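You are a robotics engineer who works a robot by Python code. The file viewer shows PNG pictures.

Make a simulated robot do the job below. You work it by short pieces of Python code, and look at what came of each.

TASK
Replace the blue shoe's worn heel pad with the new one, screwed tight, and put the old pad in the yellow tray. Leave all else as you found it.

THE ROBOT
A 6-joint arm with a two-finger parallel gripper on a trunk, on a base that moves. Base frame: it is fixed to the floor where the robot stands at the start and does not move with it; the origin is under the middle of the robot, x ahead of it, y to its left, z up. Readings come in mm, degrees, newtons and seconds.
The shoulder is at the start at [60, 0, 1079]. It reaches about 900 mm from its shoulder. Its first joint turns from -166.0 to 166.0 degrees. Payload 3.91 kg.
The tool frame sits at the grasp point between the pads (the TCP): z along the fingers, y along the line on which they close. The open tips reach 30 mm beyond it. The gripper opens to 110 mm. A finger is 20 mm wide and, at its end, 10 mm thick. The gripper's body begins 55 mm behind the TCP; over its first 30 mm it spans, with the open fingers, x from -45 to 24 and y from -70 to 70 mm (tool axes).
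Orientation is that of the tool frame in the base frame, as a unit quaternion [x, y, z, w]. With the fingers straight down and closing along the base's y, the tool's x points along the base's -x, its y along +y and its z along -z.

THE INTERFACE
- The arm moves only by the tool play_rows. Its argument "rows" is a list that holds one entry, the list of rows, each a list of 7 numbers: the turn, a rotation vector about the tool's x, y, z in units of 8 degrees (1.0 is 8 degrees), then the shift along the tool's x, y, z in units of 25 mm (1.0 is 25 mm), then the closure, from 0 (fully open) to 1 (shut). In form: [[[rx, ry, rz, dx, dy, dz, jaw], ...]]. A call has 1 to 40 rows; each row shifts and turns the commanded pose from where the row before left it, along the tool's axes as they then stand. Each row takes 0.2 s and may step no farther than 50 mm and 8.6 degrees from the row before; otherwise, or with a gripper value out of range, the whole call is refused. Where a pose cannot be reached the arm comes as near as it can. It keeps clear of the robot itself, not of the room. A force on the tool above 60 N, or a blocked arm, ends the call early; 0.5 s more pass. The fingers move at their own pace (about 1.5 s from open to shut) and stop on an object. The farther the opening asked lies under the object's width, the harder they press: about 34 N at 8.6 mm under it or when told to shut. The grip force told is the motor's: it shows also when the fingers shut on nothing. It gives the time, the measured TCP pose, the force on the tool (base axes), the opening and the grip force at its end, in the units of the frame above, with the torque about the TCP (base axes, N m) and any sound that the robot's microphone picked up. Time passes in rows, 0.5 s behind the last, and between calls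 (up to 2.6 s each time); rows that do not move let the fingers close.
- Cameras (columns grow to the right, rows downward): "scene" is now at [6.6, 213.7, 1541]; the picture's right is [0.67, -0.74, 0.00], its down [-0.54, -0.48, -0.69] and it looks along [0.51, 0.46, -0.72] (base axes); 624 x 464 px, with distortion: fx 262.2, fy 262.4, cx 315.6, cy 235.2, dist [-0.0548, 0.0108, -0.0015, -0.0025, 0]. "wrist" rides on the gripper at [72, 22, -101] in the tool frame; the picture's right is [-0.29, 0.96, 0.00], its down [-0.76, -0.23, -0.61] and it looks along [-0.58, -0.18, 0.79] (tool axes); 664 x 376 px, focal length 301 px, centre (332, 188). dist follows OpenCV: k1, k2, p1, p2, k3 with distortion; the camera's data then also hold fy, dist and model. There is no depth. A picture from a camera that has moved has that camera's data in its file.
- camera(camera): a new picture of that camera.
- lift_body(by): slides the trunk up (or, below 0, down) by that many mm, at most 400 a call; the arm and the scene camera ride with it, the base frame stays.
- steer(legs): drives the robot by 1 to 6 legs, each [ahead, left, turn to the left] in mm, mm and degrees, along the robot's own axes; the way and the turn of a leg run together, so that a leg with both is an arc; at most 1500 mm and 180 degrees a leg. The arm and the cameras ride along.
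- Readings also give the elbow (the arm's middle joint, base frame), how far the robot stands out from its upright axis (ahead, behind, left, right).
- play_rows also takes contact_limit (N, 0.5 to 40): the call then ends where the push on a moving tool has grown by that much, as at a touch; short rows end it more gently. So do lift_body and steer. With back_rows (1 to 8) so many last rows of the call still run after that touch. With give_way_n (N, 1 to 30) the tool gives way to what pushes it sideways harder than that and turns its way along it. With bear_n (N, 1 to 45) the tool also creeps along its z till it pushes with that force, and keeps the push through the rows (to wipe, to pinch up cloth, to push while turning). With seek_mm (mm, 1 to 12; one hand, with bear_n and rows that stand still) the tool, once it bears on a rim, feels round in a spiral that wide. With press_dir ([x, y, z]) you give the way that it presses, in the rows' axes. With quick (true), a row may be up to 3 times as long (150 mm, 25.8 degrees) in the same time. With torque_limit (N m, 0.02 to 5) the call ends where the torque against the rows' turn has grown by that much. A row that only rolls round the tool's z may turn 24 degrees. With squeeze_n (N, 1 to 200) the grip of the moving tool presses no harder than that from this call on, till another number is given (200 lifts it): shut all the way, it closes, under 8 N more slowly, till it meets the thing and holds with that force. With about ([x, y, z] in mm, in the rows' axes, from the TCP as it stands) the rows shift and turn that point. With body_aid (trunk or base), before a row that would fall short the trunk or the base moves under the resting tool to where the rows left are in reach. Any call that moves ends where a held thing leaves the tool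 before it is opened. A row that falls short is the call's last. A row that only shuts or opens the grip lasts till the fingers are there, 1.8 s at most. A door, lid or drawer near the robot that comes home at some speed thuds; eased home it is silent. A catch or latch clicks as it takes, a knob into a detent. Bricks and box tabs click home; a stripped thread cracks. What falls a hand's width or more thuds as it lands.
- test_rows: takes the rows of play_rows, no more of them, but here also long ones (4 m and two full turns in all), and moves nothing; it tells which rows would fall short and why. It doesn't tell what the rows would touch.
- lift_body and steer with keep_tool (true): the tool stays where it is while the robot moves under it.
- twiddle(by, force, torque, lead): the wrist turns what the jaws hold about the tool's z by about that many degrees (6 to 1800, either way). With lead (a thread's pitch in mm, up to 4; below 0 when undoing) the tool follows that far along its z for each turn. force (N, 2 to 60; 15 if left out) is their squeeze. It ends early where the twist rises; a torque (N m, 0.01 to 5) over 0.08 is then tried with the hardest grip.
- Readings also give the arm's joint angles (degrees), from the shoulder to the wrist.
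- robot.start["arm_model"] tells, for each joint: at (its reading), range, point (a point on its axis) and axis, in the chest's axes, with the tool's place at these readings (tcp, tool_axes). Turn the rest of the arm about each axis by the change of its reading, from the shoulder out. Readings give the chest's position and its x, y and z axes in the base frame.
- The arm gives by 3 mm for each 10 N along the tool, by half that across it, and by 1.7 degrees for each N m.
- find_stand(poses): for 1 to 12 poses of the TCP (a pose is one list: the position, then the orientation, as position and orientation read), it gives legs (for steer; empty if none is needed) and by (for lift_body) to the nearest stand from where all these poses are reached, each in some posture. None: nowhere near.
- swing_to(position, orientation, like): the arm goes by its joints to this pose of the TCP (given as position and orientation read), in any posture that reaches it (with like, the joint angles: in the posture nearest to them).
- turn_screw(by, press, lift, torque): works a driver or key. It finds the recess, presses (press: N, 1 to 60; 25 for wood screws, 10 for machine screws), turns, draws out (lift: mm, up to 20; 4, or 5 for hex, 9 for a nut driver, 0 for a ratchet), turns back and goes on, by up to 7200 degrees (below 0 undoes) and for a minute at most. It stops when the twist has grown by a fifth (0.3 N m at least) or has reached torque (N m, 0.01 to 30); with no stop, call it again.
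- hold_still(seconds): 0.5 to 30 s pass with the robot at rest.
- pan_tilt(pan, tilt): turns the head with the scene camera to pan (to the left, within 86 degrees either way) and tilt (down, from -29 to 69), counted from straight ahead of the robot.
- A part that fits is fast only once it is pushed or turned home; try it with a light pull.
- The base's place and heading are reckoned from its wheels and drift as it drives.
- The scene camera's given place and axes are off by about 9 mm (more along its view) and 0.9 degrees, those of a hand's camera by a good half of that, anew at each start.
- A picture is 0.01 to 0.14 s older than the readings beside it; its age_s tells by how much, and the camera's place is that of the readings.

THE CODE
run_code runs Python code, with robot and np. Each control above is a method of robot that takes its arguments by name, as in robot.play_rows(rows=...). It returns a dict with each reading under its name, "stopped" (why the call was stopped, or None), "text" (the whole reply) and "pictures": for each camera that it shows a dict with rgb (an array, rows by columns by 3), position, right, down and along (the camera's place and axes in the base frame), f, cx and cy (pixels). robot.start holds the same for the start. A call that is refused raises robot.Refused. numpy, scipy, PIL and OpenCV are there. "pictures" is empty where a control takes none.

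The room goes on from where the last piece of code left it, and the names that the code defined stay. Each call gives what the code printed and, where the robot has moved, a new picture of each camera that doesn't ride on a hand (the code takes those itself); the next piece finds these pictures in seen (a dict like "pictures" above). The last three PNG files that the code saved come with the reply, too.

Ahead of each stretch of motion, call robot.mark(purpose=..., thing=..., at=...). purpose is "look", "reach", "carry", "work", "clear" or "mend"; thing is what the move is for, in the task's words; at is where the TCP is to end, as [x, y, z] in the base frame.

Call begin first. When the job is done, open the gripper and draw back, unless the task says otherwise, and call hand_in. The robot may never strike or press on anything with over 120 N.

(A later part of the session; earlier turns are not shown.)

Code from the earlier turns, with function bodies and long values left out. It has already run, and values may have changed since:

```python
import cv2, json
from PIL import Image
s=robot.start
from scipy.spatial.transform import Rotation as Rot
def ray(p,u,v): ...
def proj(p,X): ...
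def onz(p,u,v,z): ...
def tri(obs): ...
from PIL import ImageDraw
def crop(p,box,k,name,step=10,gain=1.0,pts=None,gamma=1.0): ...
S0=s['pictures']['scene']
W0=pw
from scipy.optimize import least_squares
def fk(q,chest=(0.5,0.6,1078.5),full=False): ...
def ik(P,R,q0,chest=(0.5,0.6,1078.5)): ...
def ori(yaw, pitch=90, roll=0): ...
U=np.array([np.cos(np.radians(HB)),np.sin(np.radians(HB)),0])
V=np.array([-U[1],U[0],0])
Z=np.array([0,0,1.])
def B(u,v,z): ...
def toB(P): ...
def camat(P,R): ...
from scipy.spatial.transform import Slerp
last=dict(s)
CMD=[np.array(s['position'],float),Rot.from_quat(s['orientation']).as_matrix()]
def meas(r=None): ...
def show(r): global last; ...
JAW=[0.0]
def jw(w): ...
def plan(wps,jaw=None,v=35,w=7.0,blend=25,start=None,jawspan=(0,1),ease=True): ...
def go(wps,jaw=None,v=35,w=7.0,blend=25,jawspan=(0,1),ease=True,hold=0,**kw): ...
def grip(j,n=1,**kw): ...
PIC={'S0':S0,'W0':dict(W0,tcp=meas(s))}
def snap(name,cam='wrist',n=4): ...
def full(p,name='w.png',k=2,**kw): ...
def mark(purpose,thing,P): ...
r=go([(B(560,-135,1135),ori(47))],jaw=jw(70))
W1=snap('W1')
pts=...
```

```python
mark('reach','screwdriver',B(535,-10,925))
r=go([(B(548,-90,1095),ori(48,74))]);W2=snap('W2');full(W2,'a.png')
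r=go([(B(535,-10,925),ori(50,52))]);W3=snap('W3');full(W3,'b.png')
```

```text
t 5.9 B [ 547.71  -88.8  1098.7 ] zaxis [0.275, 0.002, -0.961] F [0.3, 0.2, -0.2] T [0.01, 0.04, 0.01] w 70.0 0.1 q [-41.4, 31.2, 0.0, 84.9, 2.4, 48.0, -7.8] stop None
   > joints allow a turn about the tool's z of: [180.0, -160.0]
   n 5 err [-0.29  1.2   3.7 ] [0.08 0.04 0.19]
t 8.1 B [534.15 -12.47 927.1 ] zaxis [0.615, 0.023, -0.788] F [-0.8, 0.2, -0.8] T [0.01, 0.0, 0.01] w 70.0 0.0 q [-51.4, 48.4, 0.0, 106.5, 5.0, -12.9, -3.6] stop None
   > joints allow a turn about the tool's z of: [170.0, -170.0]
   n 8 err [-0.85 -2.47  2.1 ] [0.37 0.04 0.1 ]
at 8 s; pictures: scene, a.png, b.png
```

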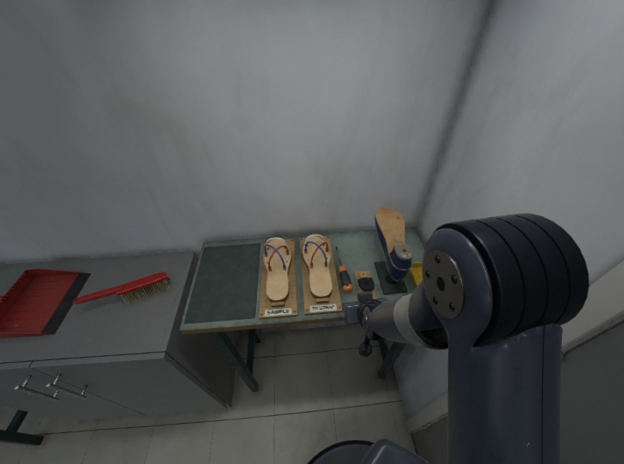

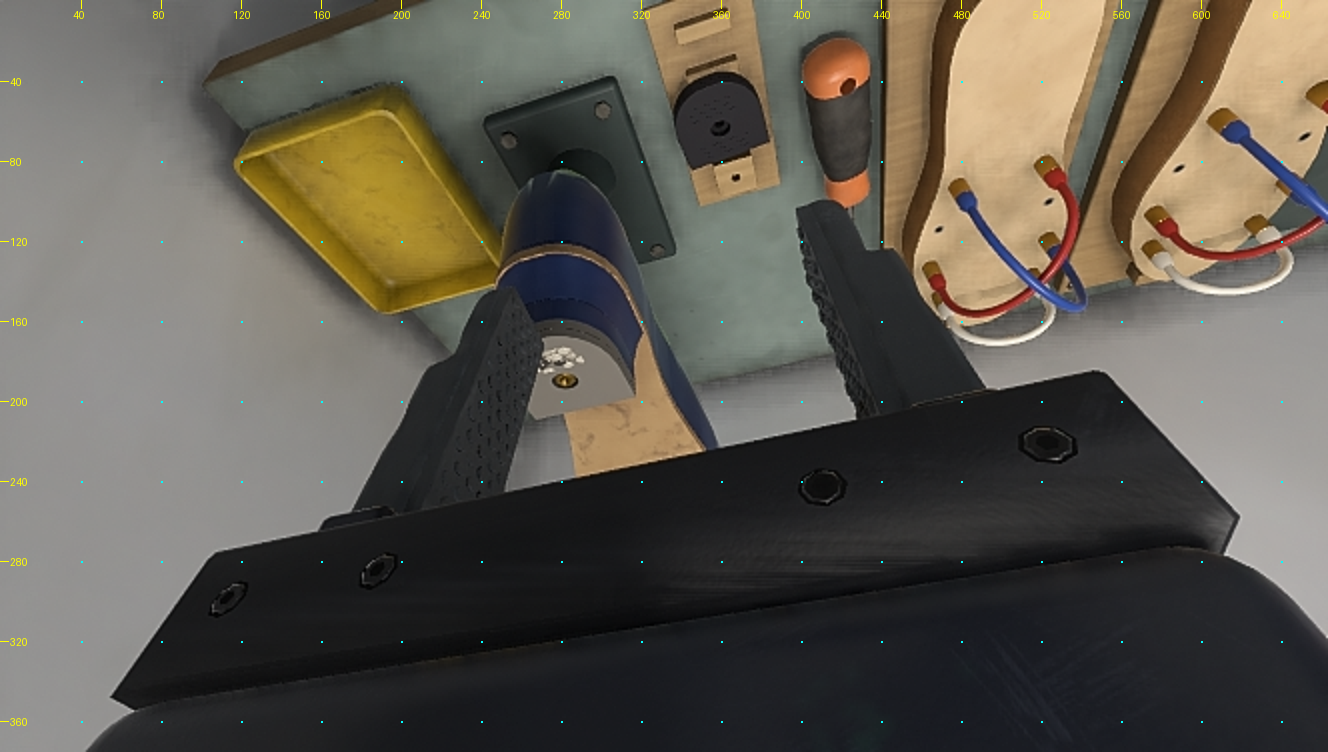

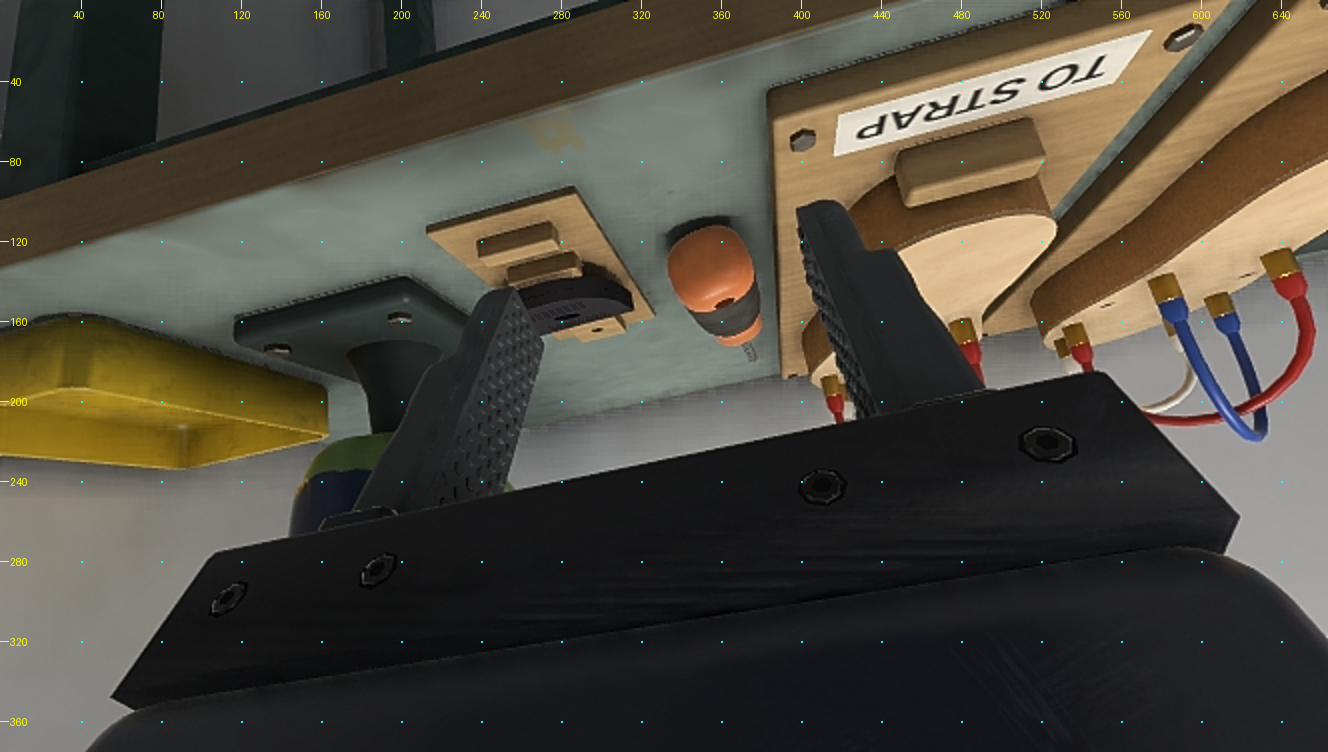

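```python
crop(W2,(230,0,450,140),6,'a.png',10)
crop(W3,(200,70,420,200),6,'b.png',10)
crop(W0,(450,0,664,130),6,'c.png',10)
for k in ('W0','W1','W2','W3'):
    p=PIC[k];P,R=p['tcp'];print(R.T@(p['position']-P),(R.T@np.c_[p['right'],p['down'],p['along']]).round(4).T.tolist())
```

```text
[  70.2    21.7  -101.42] [[-0.2905, 0.9569, 0.0026], [-0.7581, -0.2285, -0.6108], [-0.5839, -0.1794, 0.7918]]
[  72.59   21.59 -101.82] [[-0.2896, 0.9571, -0.0008], [-0.7591, -0.2302, -0.6089], [-0.5829, -0.1758, 0.7933]]
[  72.14   21.33 -100.53] [[-0.2905, 0.9569, 0.0007], [-0.7597, -0.2302, -0.6082], [-0.5818, -0.1772, 0.7938]]
[  71.02   22.36 -101.82] [[-0.2898, 0.9571, -0.0009], [-0.7616, -0.2312, -0.6055], [-0.5797, -0.1747, 0.7958]]
at 8 s; pictures: a.png, b.png, c.png
```

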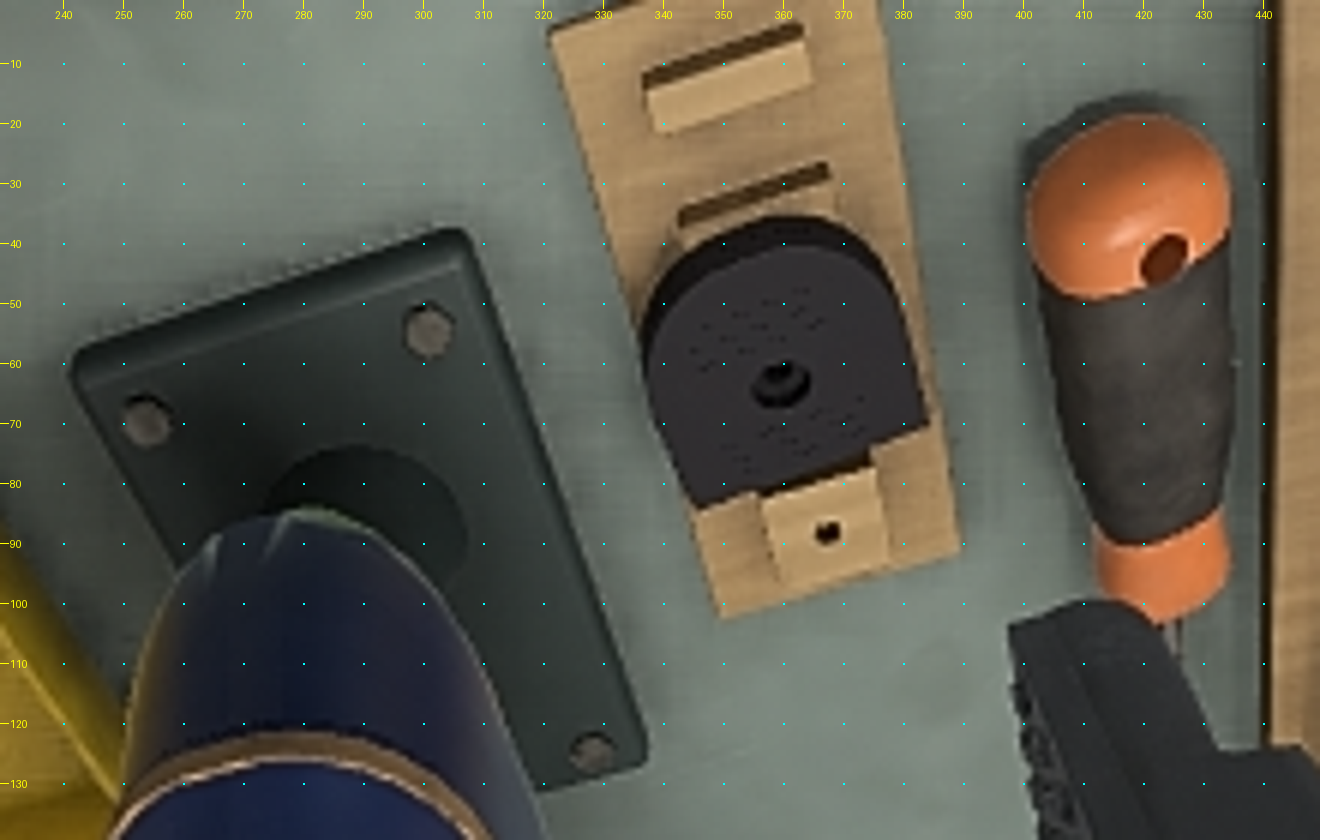

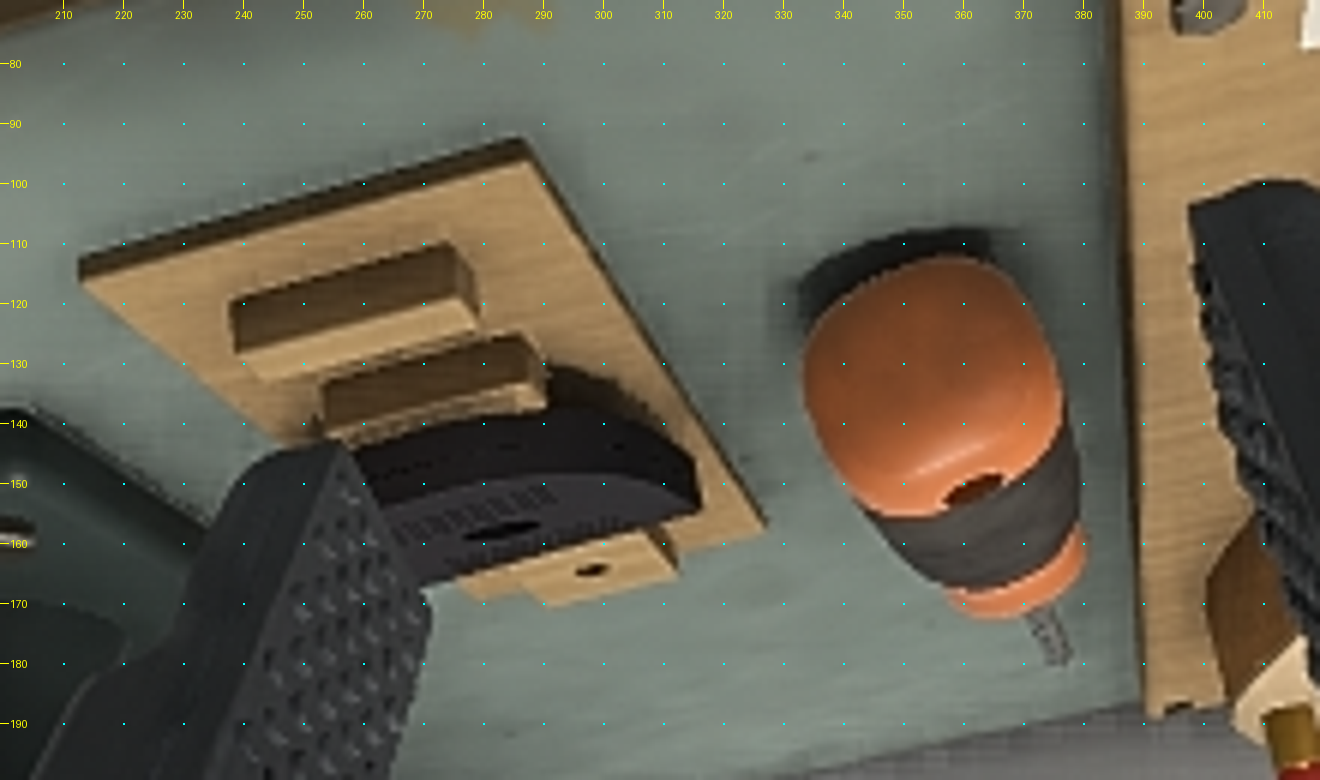

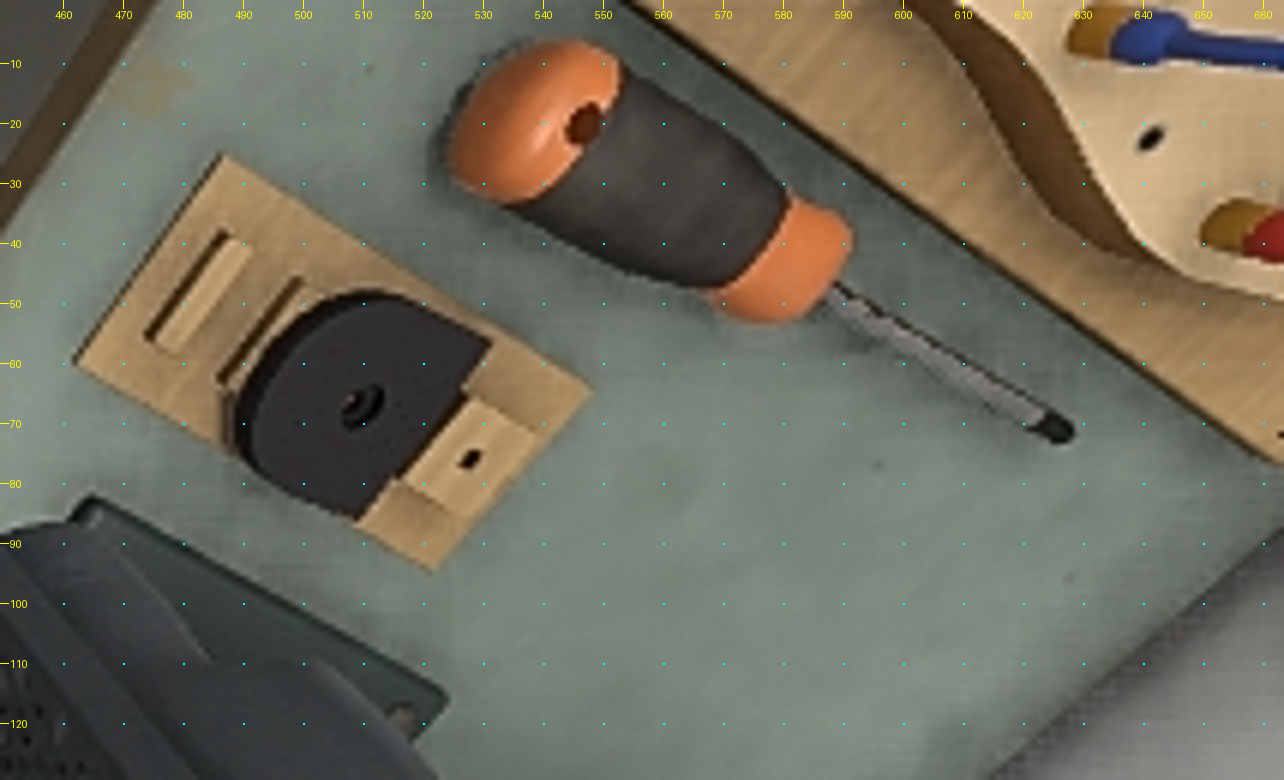

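```python
def multi(items,name,k=8,half=22,cols=4,**kw):
    tiles=[]
    for p,u,v in items:
        u=int(round(u));v=int(round(v))
        crop(PIC[p] if isinstance(p,str) else p,(u-half,v-half,u+half,v+half),k,'/tmp/_t.bmp',10,**kw);tiles.append(Image.open('/tmp/_t.bmp').copy())
    n=len(tiles);w=2*half*k
    im=Image.new('RGB',(w*min(cols,n),w*((n+cols-1)//cols)))
    for i,t in enumerate(tiles): im.paste(t,((i%cols)*w,(i//cols)*w))
    im.save(name)
multi([('W0',228,166),('W0',452,105),('W1',260,158),('W1',408,116),('W2',281,189),('W2',308,190),('W2',275,200),('W3',199,158),('W3',139,174),('W1',511,141),('W2',468,114),('W1',200,75)],'a.png',gain=1.5)
```

```text
at 8 s; pictures: a.png
```

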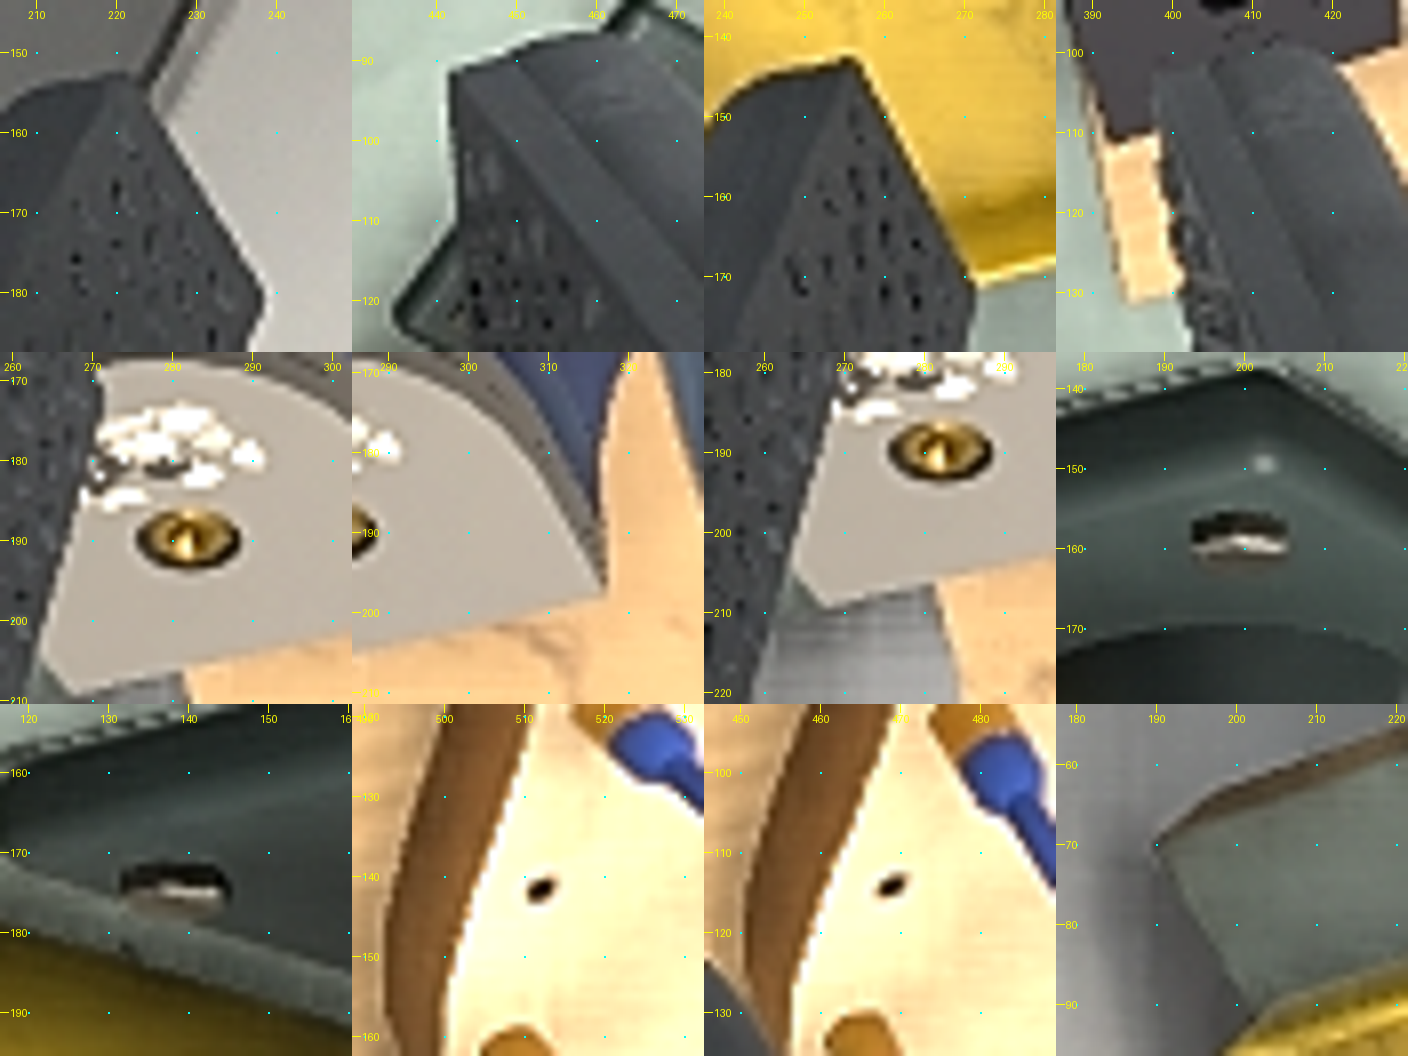

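```python
OBS={
'b_fl':{'W0':(486.7,25.2),'W1':(421.3,25.2),'W3':(287,96.2)},
'b_fr':{'W0':(461.9,60),'W1':(375.7,39.8),'W2':(321,5.3),'W3':(212.5,116.3)},
'b_bl':{'W0':(548.2,64.5),'W2':(389.3,91),'W3':(326.7,158)},
'b_br':{'W0':(521.5,94.5),'W1':(394.3,131.3),'W2':(349.7,102.5)},
'padhole':{'W0':(509.8,67),'W1':(406.9,90.6),'W2':(359.6,63.5),'W3':(283,157.7)},
'blkhole':{'W0':(527.7,75.8),'W2':(367.3,88),'W3':(298.2,164.3)},
'pad_l':{'W0':(531.5,56.5),'W1':(428.4,99),'W2':(384.3,70.3),'W3':(316.3,154.5)},
'pad_r':{'W0':(509,86.2),'W1':(391.8,111.3),'W2':(345.7,84.4)},
'hang':{'W0':(546.7,20),'W1':(466.9,69.3),'W2':(423.4,42.6),'W3':(361.7,151.3)},
'bolt_l':{'W1':(355,82.2),'W2':(300.7,54.8),'W3':(199.2,160.8)},
'bolt_r':{'W1':(312.3,94.9),'W2':(253.7,70),'W3':(138.2,176.2)},
'bar_l':{'W0':(488,38.8),'W1':(412.5,39.8),'W2':(363.5,6.3),'W3':(276,118.8)},
'bar_r':{'W0':(474.5,56.7),'W1':(389,47.3),'W2':(337,15),'W3':(238.3,128.5)},
'sh':{'W0':(641.2,22.3),'W1':(512,141.5),'W2':(468.9,114.1)},
'speck':{'W0':(510.8,10.8),'W1':(447.8,34),'W3':(334.5,95.5)},
'screw':{'W1':(340.1,178.3),'W2':(281.9,189.8)},
'old_l':{'W1':(372.3,191),'W2':(317.2,198)},
'old_r':{'W1':(322.7,202.7),'W2':(267.6,209.4)},
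}
FING=[((1,-109.8/2),(221.5,152.5)),((-1,-109.8/2),(239,180.5)),((1,109.8/2),(441.5,91.3)),((1,-35),(256.3,142.3)),((-1,-35),(271.7,171.3)),((1,35),(397.5,103.6))]
Rc0=np.array([[-0.2901,0.957,0.0],[-0.7596,-0.2303,-0.6083],[-0.5821,-0.1765,0.7937]]).T
u_,_,v_=np.linalg.svd(Rc0);Rc0=u_@v_;tc0=np.array([71.8,21.8,-101.3])
def rawcam(p):
    # mean of the camera's told pose and the one that follows from the TCP reading
    P,R=p['tcp'];Ra=Rot.from_matrix(np.array([R@Rc0,np.c_[p['right'],p['down'],p['along']]])).mean().as_matrix()
    return (P+R@tc0+p['position'])/2,Ra
def pj(o,R,X,f=301.4):
    c=R.T@(X-o);return np.array([332+f*c[0]/c[2],188+f*c[1]/c[2]])
MOUNT=np.zeros(6);CAM={};PT={}
def ba(verbose=True):
    views=sorted({v for o in OBS.values() for v in o});names=[n for n in OBS if len(OBS[n])>1]
    raw={v:rawcam(PIC[v]) for v in views}
    X0=[tri([(PIC[v],*uv) for v,uv in OBS[n].items()])[0] for n in names]
    nv=len(views)
    def cams(x):
        m=x[:6];out={}
        for i,v in enumerate(views):
            d=x[8+6*i:14+6*i];o,R=raw[v]
            out[v]=(o+R@(m[:3]+d[:3]),R@Rot.from_rotvec(np.radians(m[3:]+d[3:])).as_matrix())
        return out
    def f(x):
        m=x[:6];C=cams(x);X=x[8+6*nv:].reshape(-1,3);res=[]
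        for j,n in enumerate(names):
            for v,uv in OBS[n].items(): res+=list((pj(*C[v],X[j])-uv)/.4)
        o=tc0+Rc0@m[:3];R=Rc0@Rot.from_rotvec(np.radians(m[3:])).as_matrix()
        for (sx,y),uv in FING: res+=list((pj(o,R,np.array([sx*x[6],y,x[7]]))-uv)/.6)
        res+=list(m[:3]/4)+list(m[3:]/.5)+[(x[6]-10)/1.5,(x[7]-30)/.6]
        d=x[8:8+6*nv].reshape(-1,6);res+=list((d[:,:3]/.4).ravel())+list((d[:,3:]/.1).ravel())
        return np.array(res)
    x0=np.r_[np.zeros(6),10,30,np.zeros(6*nv),np.ravel(X0)]
    r=least_squares(f,x0,loss='soft_l1');x=r.x;MOUNT[:]=x[:6]
    cov=np.linalg.inv(r.jac.T@r.jac);sd=np.sqrt(np.diag(cov))
    C=cams(x)
    for v in views: CAM[v]=dict(PIC[v],position=C[v][0],right=C[v][1][:,0],down=C[v][1][:,1],along=C[v][1][:,2])
    X=x[8+6*nv:].reshape(-1,3)
    print('mount',x[:8],'sd',sd[:8],'rms',np.sqrt(np.mean(r.fun**2)))
    if verbose: print(dict(zip(views,x[8:8+6*nv].reshape(-1,6).round(2).tolist())))
    for j,n in enumerate(names):
        PT[n]=X[j]
        if verbose: print(n,toB(X[j]),sd[8+6*nv+3*j:11+6*nv+3*j],[round(float(np.linalg.norm(pj(*C[v],X[j])-uv)),1) for v,uv in OBS[n].items()])
    o=tc0+Rc0@x[:3];R=Rc0@Rot.from_rotvec(np.radians(x[3:6])).as_matrix()
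    print('fing',[(pj(o,R,np.array([sx*x[6],y,x[7]]))-uv).round(1).tolist() for (sx,y),uv in FING])
def cal(p):
    o,R=rawcam(p);o=o+R@MOUNT[:3];R=R@Rot.from_rotvec(np.radians(MOUNT[3:])).as_matrix()
    return dict(p,position=o,right=R[:,0],down=R[:,1],along=R[:,2])
def toolcam(p=None):
    o=tc0+Rc0@MOUNT[:3];R=Rc0@Rot.from_rotvec(np.radians(MOUNT[3:])).as_matrix()
    return dict(position=o,right=R[:,0],down=R[:,1],along=R[:,2],f=301.4,cx=332.,cy=188.)
ba()
```

```text
mount [ 1.24  1.88 -0.08 -0.62 -0.02 -0.16  9.3  29.7 ] sd [0.56 0.81 0.66 0.22 0.19 0.14 0.2  0.67] rms 0.3725713825321662
{'W0': [0.16, -0.11, -0.0, 0.08, 0.04, 0.0], 'W1': [0.12, 0.18, 0.03, -0.1, 0.04, -0.01], 'W2': [-0.31, -0.01, -0.05, -0.02, -0.07, -0.01], 'W3': [-0.01, -0.06, -0.16, 0.02, -0.02, 0.0]}
b_fl [582.82 -37.28 852.96] [0.92 0.9  1.07] [0.2, 0.1, 0.0]
b_fr [582.82 -90.24 852.98] [0.96 0.84 1.06] [0.1, 0.2, 0.2, 0.0]
b_bl [706.62 -36.91 853.39] [1.2  1.36 1.38] [0.3, 0.3, 0.0]
b_br [707.64 -89.67 852.61] [1.99 2.06 3.66] [0.1, 0.1, 0.1]
padhole [648.32 -65.74 866.3 ] [0.96 1.   1.12] [0.1, 0.1, 0.2, 0.1]
blkhole [687.46 -63.27 860.29] [1.12 1.18 1.29] [0.0, 0.1, 0.1]
pad_l [668.71 -40.22 862.25] [0.99 1.11 1.18] [0.1, 0.3, 0.3, 0.1]
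pad_r [672.24 -87.96 862.19] [1.74 1.78 3.45] [0.1, 0.4, 0.4]
hang [636.73   1.39 881.49] [0.82 0.99 1.  ] [0.1, 0.3, 0.1, 0.2]
bolt_l [ 619.34 -125.4   864.38] [1.04 0.91 1.12] [0.3, 0.2, 0.1]
bolt_r [ 619.6  -181.18  864.37] [1.13 0.96 1.21] [0.1, 0.3, 0.2]
bar_l [593.33 -50.08 860.64] [0.88 0.88 1.02] [0.1, 0.2, 0.1, 0.2]
bar_r [593.06 -77.53 860.77] [0.92 0.85 1.03] [0.3, 0.1, 0.4, 0.1]
sh [747.55  53.61 887.82] [1.3  2.37 2.56] [0.2, 0.1, 0.2]
speck [601.91  -8.35 849.58] [0.9  1.03 1.1 ] [0.1, 0.2, 0.0]
screw [ 642.22 -153.43 1023.32] [1.31 0.84 1.48] [0.1, 0.1]
old_l [ 664.32 -129.16 1023.82] [1.34 1.05 1.53] [0.1, 0.1]
old_r [ 664.32 -176.98 1024.15] [1.6  0.92 1.58] [0.0, 0.0]
fing [[-0.1, -0.3], [-0.4, -0.2], [-0.0, 0.0], [0.8, 0.1], [0.5, 0.4], [-0.6, 0.0]]
at 8 s; pictures: none, as the robot has not moved
```

```python
def ortho(p,z,ur,vr,name,k=6,gain=1.0,step=10):
    us=np.arange(ur[1],ur[0],-1/k);vs=np.arange(vr[1],vr[0],-1/k)
    uu,vv=np.meshgrid(us,vs,indexing='ij')
    X=uu[...,None]*U+vv[...,None]*V+z*Z-p['position']
    c=X@np.c_[p['right'],p['down'],p['along']]
    mx=(p['cx']+p['f']*c[...,0]/c[...,2]).astype(np.float32);my=(p['cy']+p['f']*c[...,1]/c[...,2]).astype(np.float32)
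    im=Image.fromarray(np.clip(cv2.remap(p['rgb'],mx,my,cv2.INTER_CUBIC)*gain,0,255).astype(np.uint8));d=ImageDraw.Draw(im)
    for u in range(int(np.ceil(ur[0]/step))*step,int(ur[1]),step):
        d.text((0,(ur[1]-u)*k-5),str(u),fill=(255,255,0))
        for v in range(int(np.ceil(vr[0]/step))*step,int(vr[1]),step):
            x,y=(vr[1]-v)*k,(ur[1]-u)*k;d.ellipse([x-1,y-1,x+1,y+1],fill=(0,255,255))
    for v in range(int(np.ceil(vr[0]/step))*step,int(vr[1]),step): d.text(((vr[1]-v)*k-8,0),str(v),fill=(255,255,0))
    if name: im.save(name)
    return im
def hcat(ims,name):
    im=Image.new('RGB',(sum(i.width for i in ims),max(i.height for i in ims)));x=0
    for i in ims: im.paste(i,(x,0));x+=i.width
    im.save(name)
hcat([ortho(CAM[k],866,(540,830),(-50,50),None,4) for k in ('W0','W1','W2')],'a.png')
c=CAM['W3']
print('edge',[toB(onz(c,*uv,850)) for uv in [(0,134),(200,75),(400,16)]])
print('sandal board',toB(onz(c,382,45,850)),toB(onz(c,385,52,858)))
print('tip',toB(tri([(CAM['W0'],628.3,72),(CAM['W3'],376,180)])[0]))
print('shaft',[toB(onz(CAM['W0'],*uv,866)) for uv in [(588,48),(622,68.5)]],[toB(onz(CAM['W1'],*uv,866)) for uv in [(465.3,132),(467,155)]])
crop(PIC['W3'],(160,0,480,130),4,'b.png',20,gain=1.3)
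```

```text
edge [array([ 546.77, -211.58,  850.  ]), array([546.5 , -75.02, 850.  ]), array([546.28,  35.81, 850.  ])]
sandal board [563.7   26.18 850.  ] [559.54  26.2  858.  ]
tip [826.86   9.18 856.2 ]
shaft [array([730.8 ,   4.34, 866.  ]), array([803.59,   7.52, 866.  ])] [array([729.27,   2.18, 866.  ]), array([768.32,   3.35, 866.  ])]
at 8 s; pictures: a.png, b.png
```

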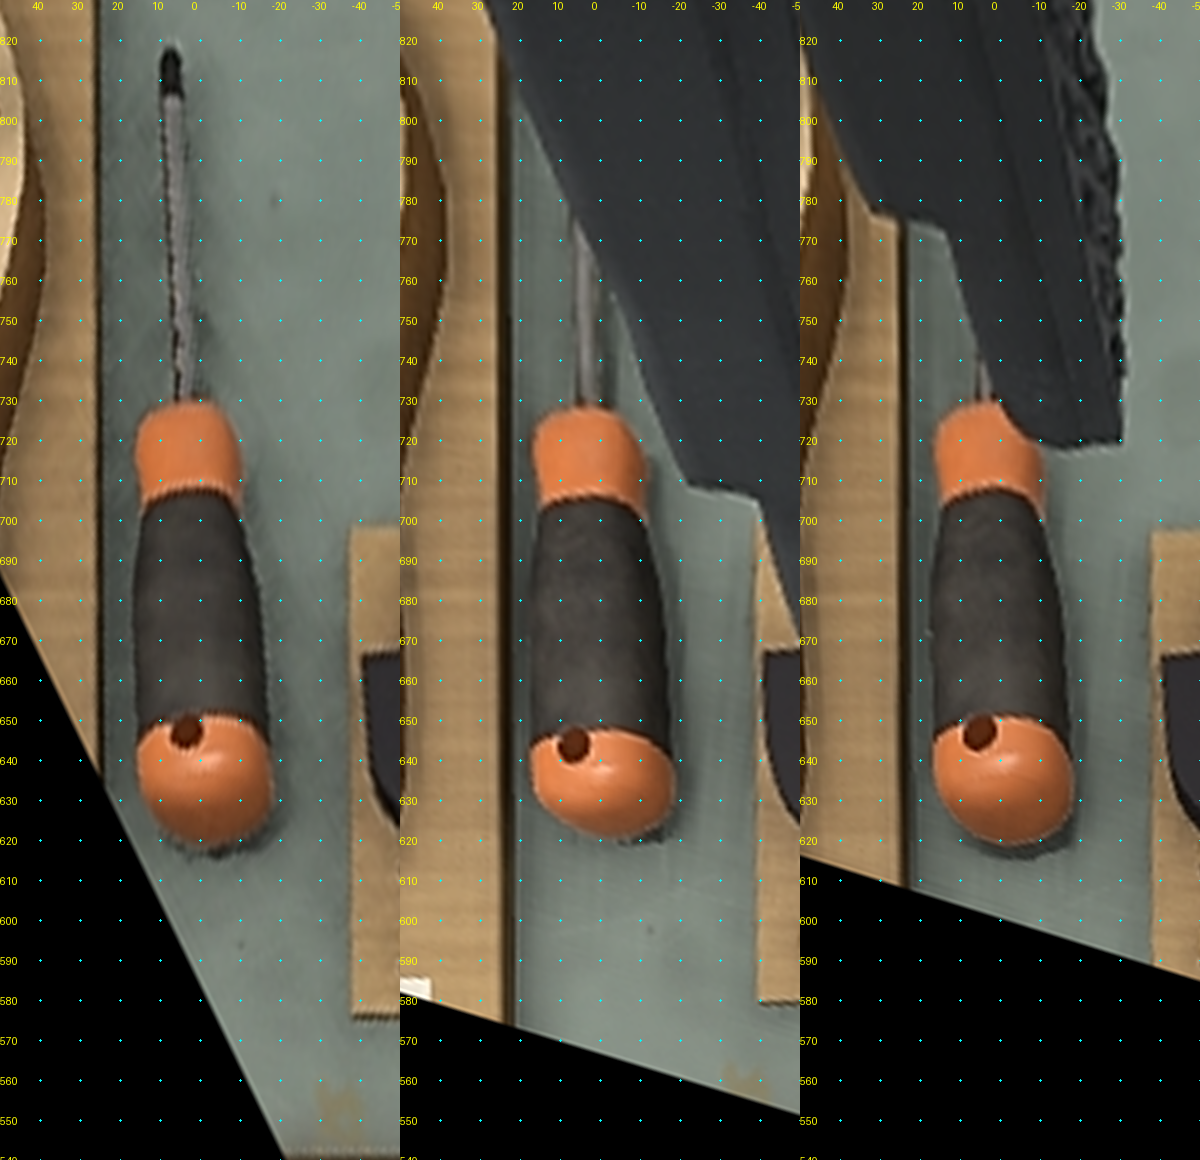

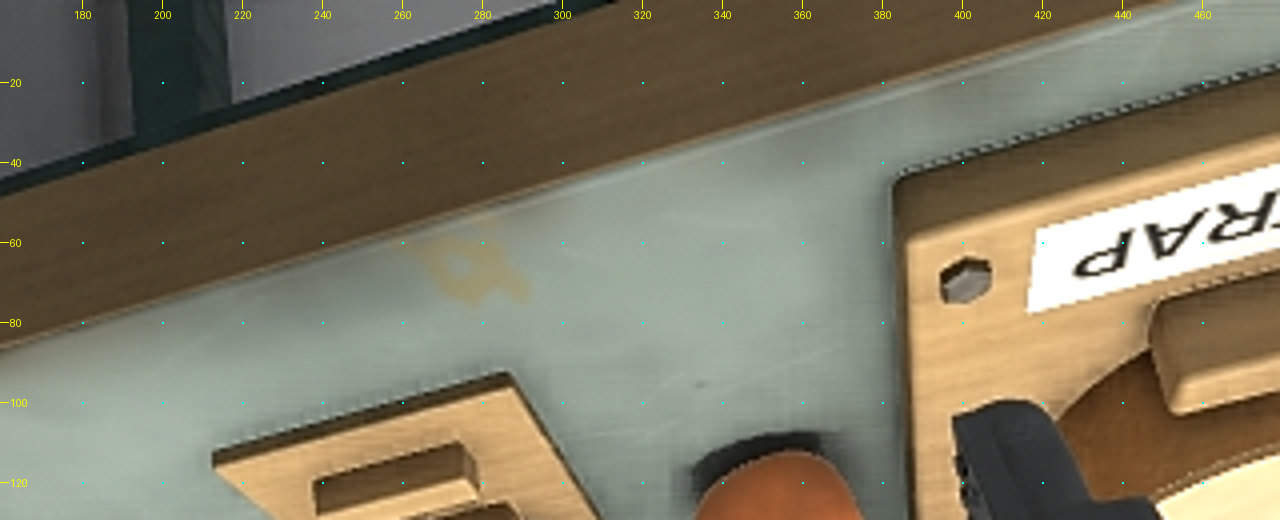

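```python
c=CAM['W3']
for n,uv,uu in [('collar top',(369,171.7),722),('barrel top',(366,167.7),695),('ring',(361,154.5),639),('shaft end',(375.7,180),815),('shaft end',(375.7,180),808)]:
    o,d=ray(c,*uv);t=(uu-o@U)/(d@U);print(n,toB(o+t*d))
o,d=ray(c,386.3,59.5);t=(564.5-o@U)/(d@U);print('board top',toB(o+t*d))
def rectify(p,target,up,name,f=2400,sz=(700,700),gain=1.2):
    a=np.array(target)-p['position'];dist=np.linalg.norm(a);a/=dist;r=np.cross(a,up);r/=np.linalg.norm(r);dn=np.cross(a,r)
    xx,yy=np.meshgrid(np.arange(sz[0]),np.arange(sz[1]))
    X=((xx-sz[0]/2)/f)[...,None]*r+((yy-sz[1]/2)/f)[...,None]*dn+a
    cc=X@np.c_[p['right'],p['down'],p['along']]
    mx=(p['cx']+p['f']*cc[...,0]/cc[...,2]).astype(np.float32);my=(p['cy']+p['f']*cc[...,1]/cc[...,2]).astype(np.float32)
    rgb=np.clip(cv2.remap(p['rgb'],mx,my,cv2.INTER_CUBIC)*gain,0,255).astype(np.uint8)
    if name: Image.fromarray(rgb).save(name)
    return dict(rgb=rgb,position=p['position'],right=r,down=dn,along=a,f=f,cx=sz[0]/2,cy=sz[1]/2)
prof=[(0,5),(2,10),(6,14),(12,16.3),(19,16.8),(40,16.8),(55,16.3),(70,14.8),(83,12.5),(90,13),(98,13.3),(104,11),(107,7),(107,3),(150,3),(195,3),(204,.5)]
def drawdrv(q,b,t,sc=1.0):
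    im=Image.fromarray(q['rgb']);d=ImageDraw.Draw(im);a=(t-b)/np.linalg.norm(t-b);e1=np.cross(Z,a);e1/=np.linalg.norm(e1);e2=np.cross(a,e1)
    for s_,r_ in prof:
        for th in np.linspace(0,2*np.pi,60):
            x,y=proj(q,b+a*s_+r_*(np.cos(th)*e1+(sc if r_>4 else 1)*np.sin(th)*e2));d.point((x,y),fill=(0,255,255))
    return im
q=rectify(c,B(660,0,866),Z,None,f=2400,sz=(600,800))
hcat([Image.fromarray(q['rgb']),drawdrv(q,B(620,-1.5,866),B(824,9,856))],'a.png')
```

```text
collar top [722.     2.54 873.36]
barrel top [695.     0.82 876.83]
ring [639.     0.14 883.03]
shaft end [815.     8.05 859.11]
shaft end [808.     8.01 860.96]
board top [564.5   26.56 859.21]
at 8 s; pictures: a.png
```

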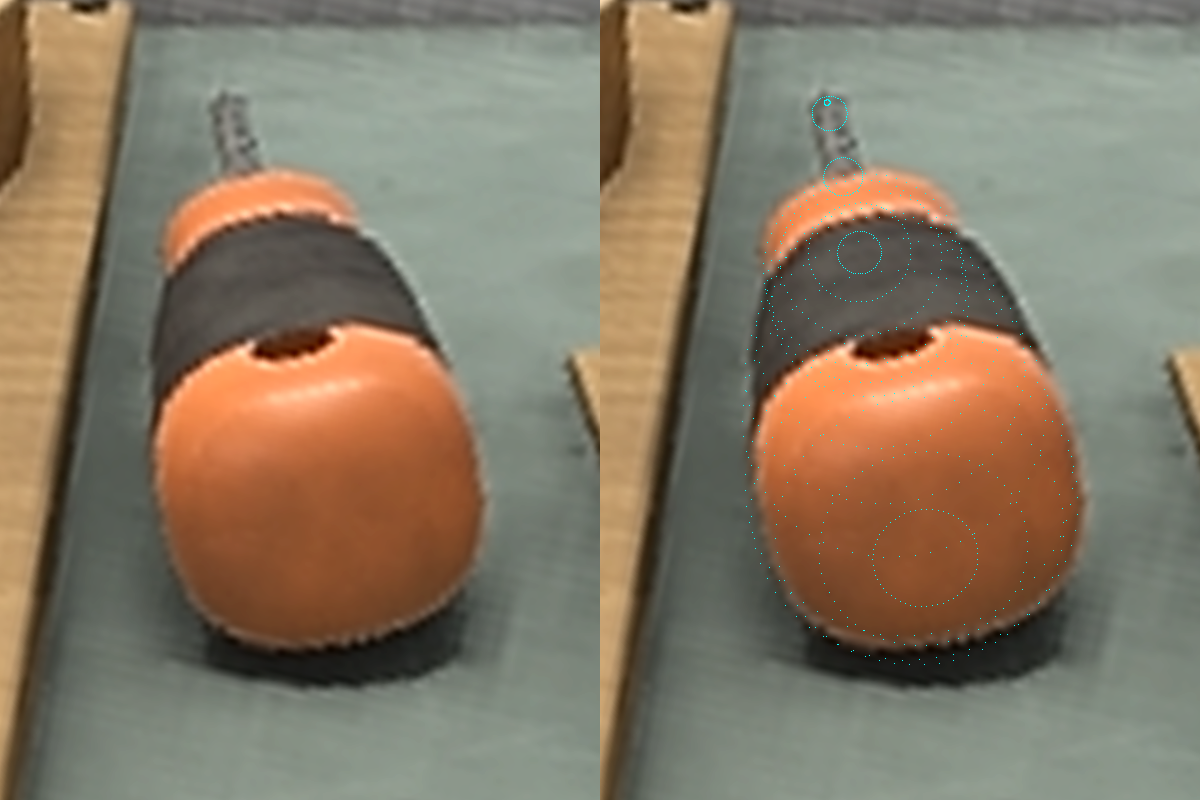

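```python
DB0=B(620,-1.8,867);DT0=B(824,9,856.5)
rows,_,_,_=plan([(B(585,-3.6,890),ori(50.2,14)),(B(627,-1.4,879.5),None)])
t=robot.test_rows(rows=[rows]);print(t['text'])
print(last['chest position'],last['chest axes'],last['robot x, y, heading'])
mark('reach','screwdriver',B(627,-1.4,879.5))
r=go([(B(582,-3.8,890),ori(50.2,14))],jaw=jw(48),v=25,w=6)
print(last['chest position'],last['chest axes'])
W4=snap('W4');full(W4,'a.png')
S4=snap('S4','scene');crop(S4,(300,240,420,350),9,'b.png',gain=1.5)
```

```text
every row is in reach
[1.4, 2.5, 1142.1] [[1.0, 0.0, -0.0004], [0.0, 1.0, -0.0015], [0.0004, 0.0015, 1.0]] [-0.4, -0.9, 0.0]
t 10.2 B [580.31  -4.84 892.2 ] zaxis [0.969, 0.048, -0.242] F [0.2, 0.1, 0.1] T [-0.01, -0.03, 0.02] w 47.7 0.1 q [-52.1, 72.7, 0.0, 101.9, 1.9, -70.7, -0.3] stop None
   > joints allow a turn about the tool's z of: [170.0, -170.0]
   n 9 err [-1.69 -1.04  2.2 ] [ 0.05 -0.01 -0.17]
[1.5, 2.6, 1142.1] [[1.0, 0.0, -0.0006], [0.0, 1.0, -0.0016], [0.0006, 0.0016, 1.0]]
at 10 s; pictures: scene, a.png, b.png
```

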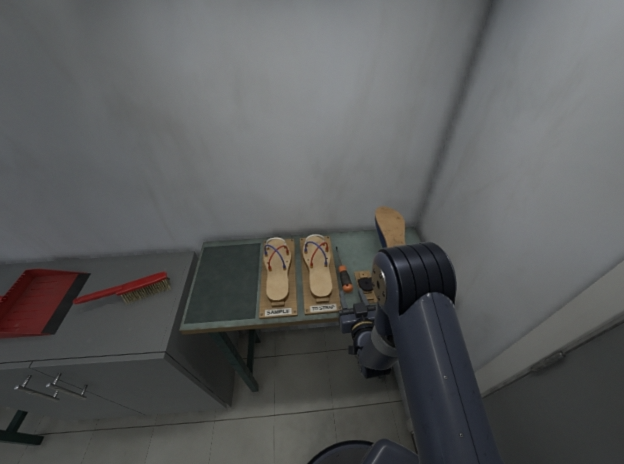

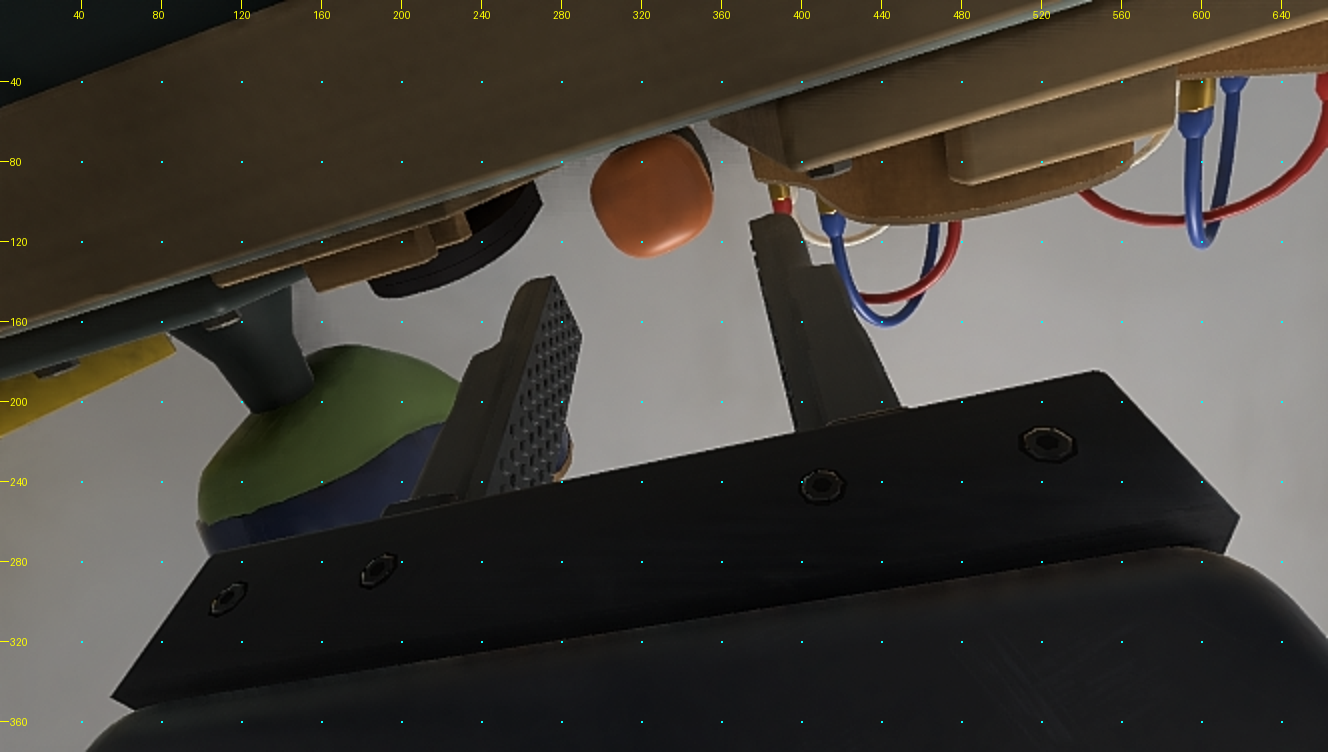

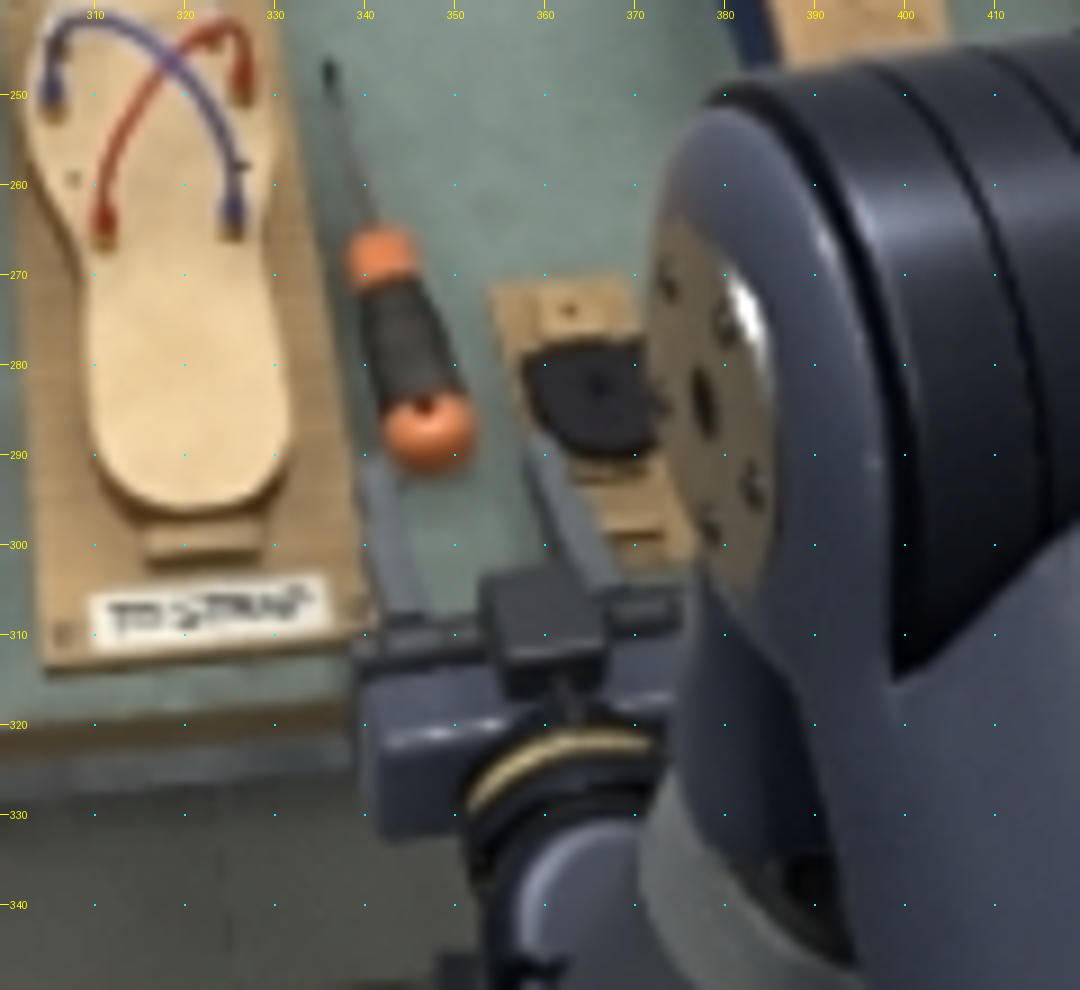

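```python
def orthoP(p,O,ex,ey,xr,yr,name,k=6,gain=1.0,step=10):
    # picture: right = ex, up = ey
    xs=np.arange(xr[0],xr[1],1/k);ys=np.arange(yr[1],yr[0],-1/k)
    yy,xx=np.meshgrid(ys,xs,indexing='ij')
    X=xx[...,None]*ex+yy[...,None]*ey+O-p['position']
    c=X@np.c_[p['right'],p['down'],p['along']]
    mx=(p['cx']+p['f']*c[...,0]/c[...,2]).astype(np.float32);my=(p['cy']+p['f']*c[...,1]/c[...,2]).astype(np.float32)
    im=Image.fromarray(np.clip(cv2.remap(p['rgb'],mx,my,cv2.INTER_CUBIC)*gain,0,255).astype(np.uint8));d=ImageDraw.Draw(im)
    X_=range(int(np.ceil(xr[0]/step))*step,int(xr[1]),step)
    for y in range(int(np.ceil(yr[0]/step))*step,int(yr[1]),step):
        d.text((0,(yr[1]-y)*k-5),str(y),fill=(255,255,0))
        for x in X_:
            a,b=(x-xr[0])*k,(yr[1]-y)*k;d.ellipse([a-1,b-1,a+1,b+1],fill=(0,255,255))
    for x in X_: d.text(((x-xr[0])*k-8,0),str(x),fill=(255,255,0))
    if name: im.save(name)
    return im
c=cal(W4);print(toB(c['position']))
orthoP(c,B(632,0,0),-V,Z,(-50,50),(840,900),'a.png',12,1.4,5)
orthoP(c,B(564,0,0),-V,Z,(-80,60),(840,900),'b.png',9,1.4,5)
def tcp_from_cam(p):
    R=np.c_[p['right'],p['down'],p['along']]@Rc0.T
    return p['position']-R@tc0,R
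for k in ('W1','W2','W3','W4'): print(k,toB(PIC[k]['tcp'][0]),toB(tcp_from_cam(PIC[k])[0]))
P,R=fk(last['joint angles'],np.zeros(3));A=np.array(last['chest axes']).T;print(toB(A@P+last['chest position']))
```

```text
[462.71  11.24 849.25]
W1 [ 558.42 -135.8  1135.2 ] [ 557.73 -135.92 1135.77]
W2 [ 547.71  -88.8  1098.7 ] [ 547.56  -89.36 1097.84]
W3 [534.15 -12.47 927.1 ] [534.33 -11.67 927.6 ]
W4 [580.31  -4.84 892.2 ] [579.9   -5.56 892.92]
[580.49  -5.21 892.03]
at 10 s; pictures: a.png, b.png
```

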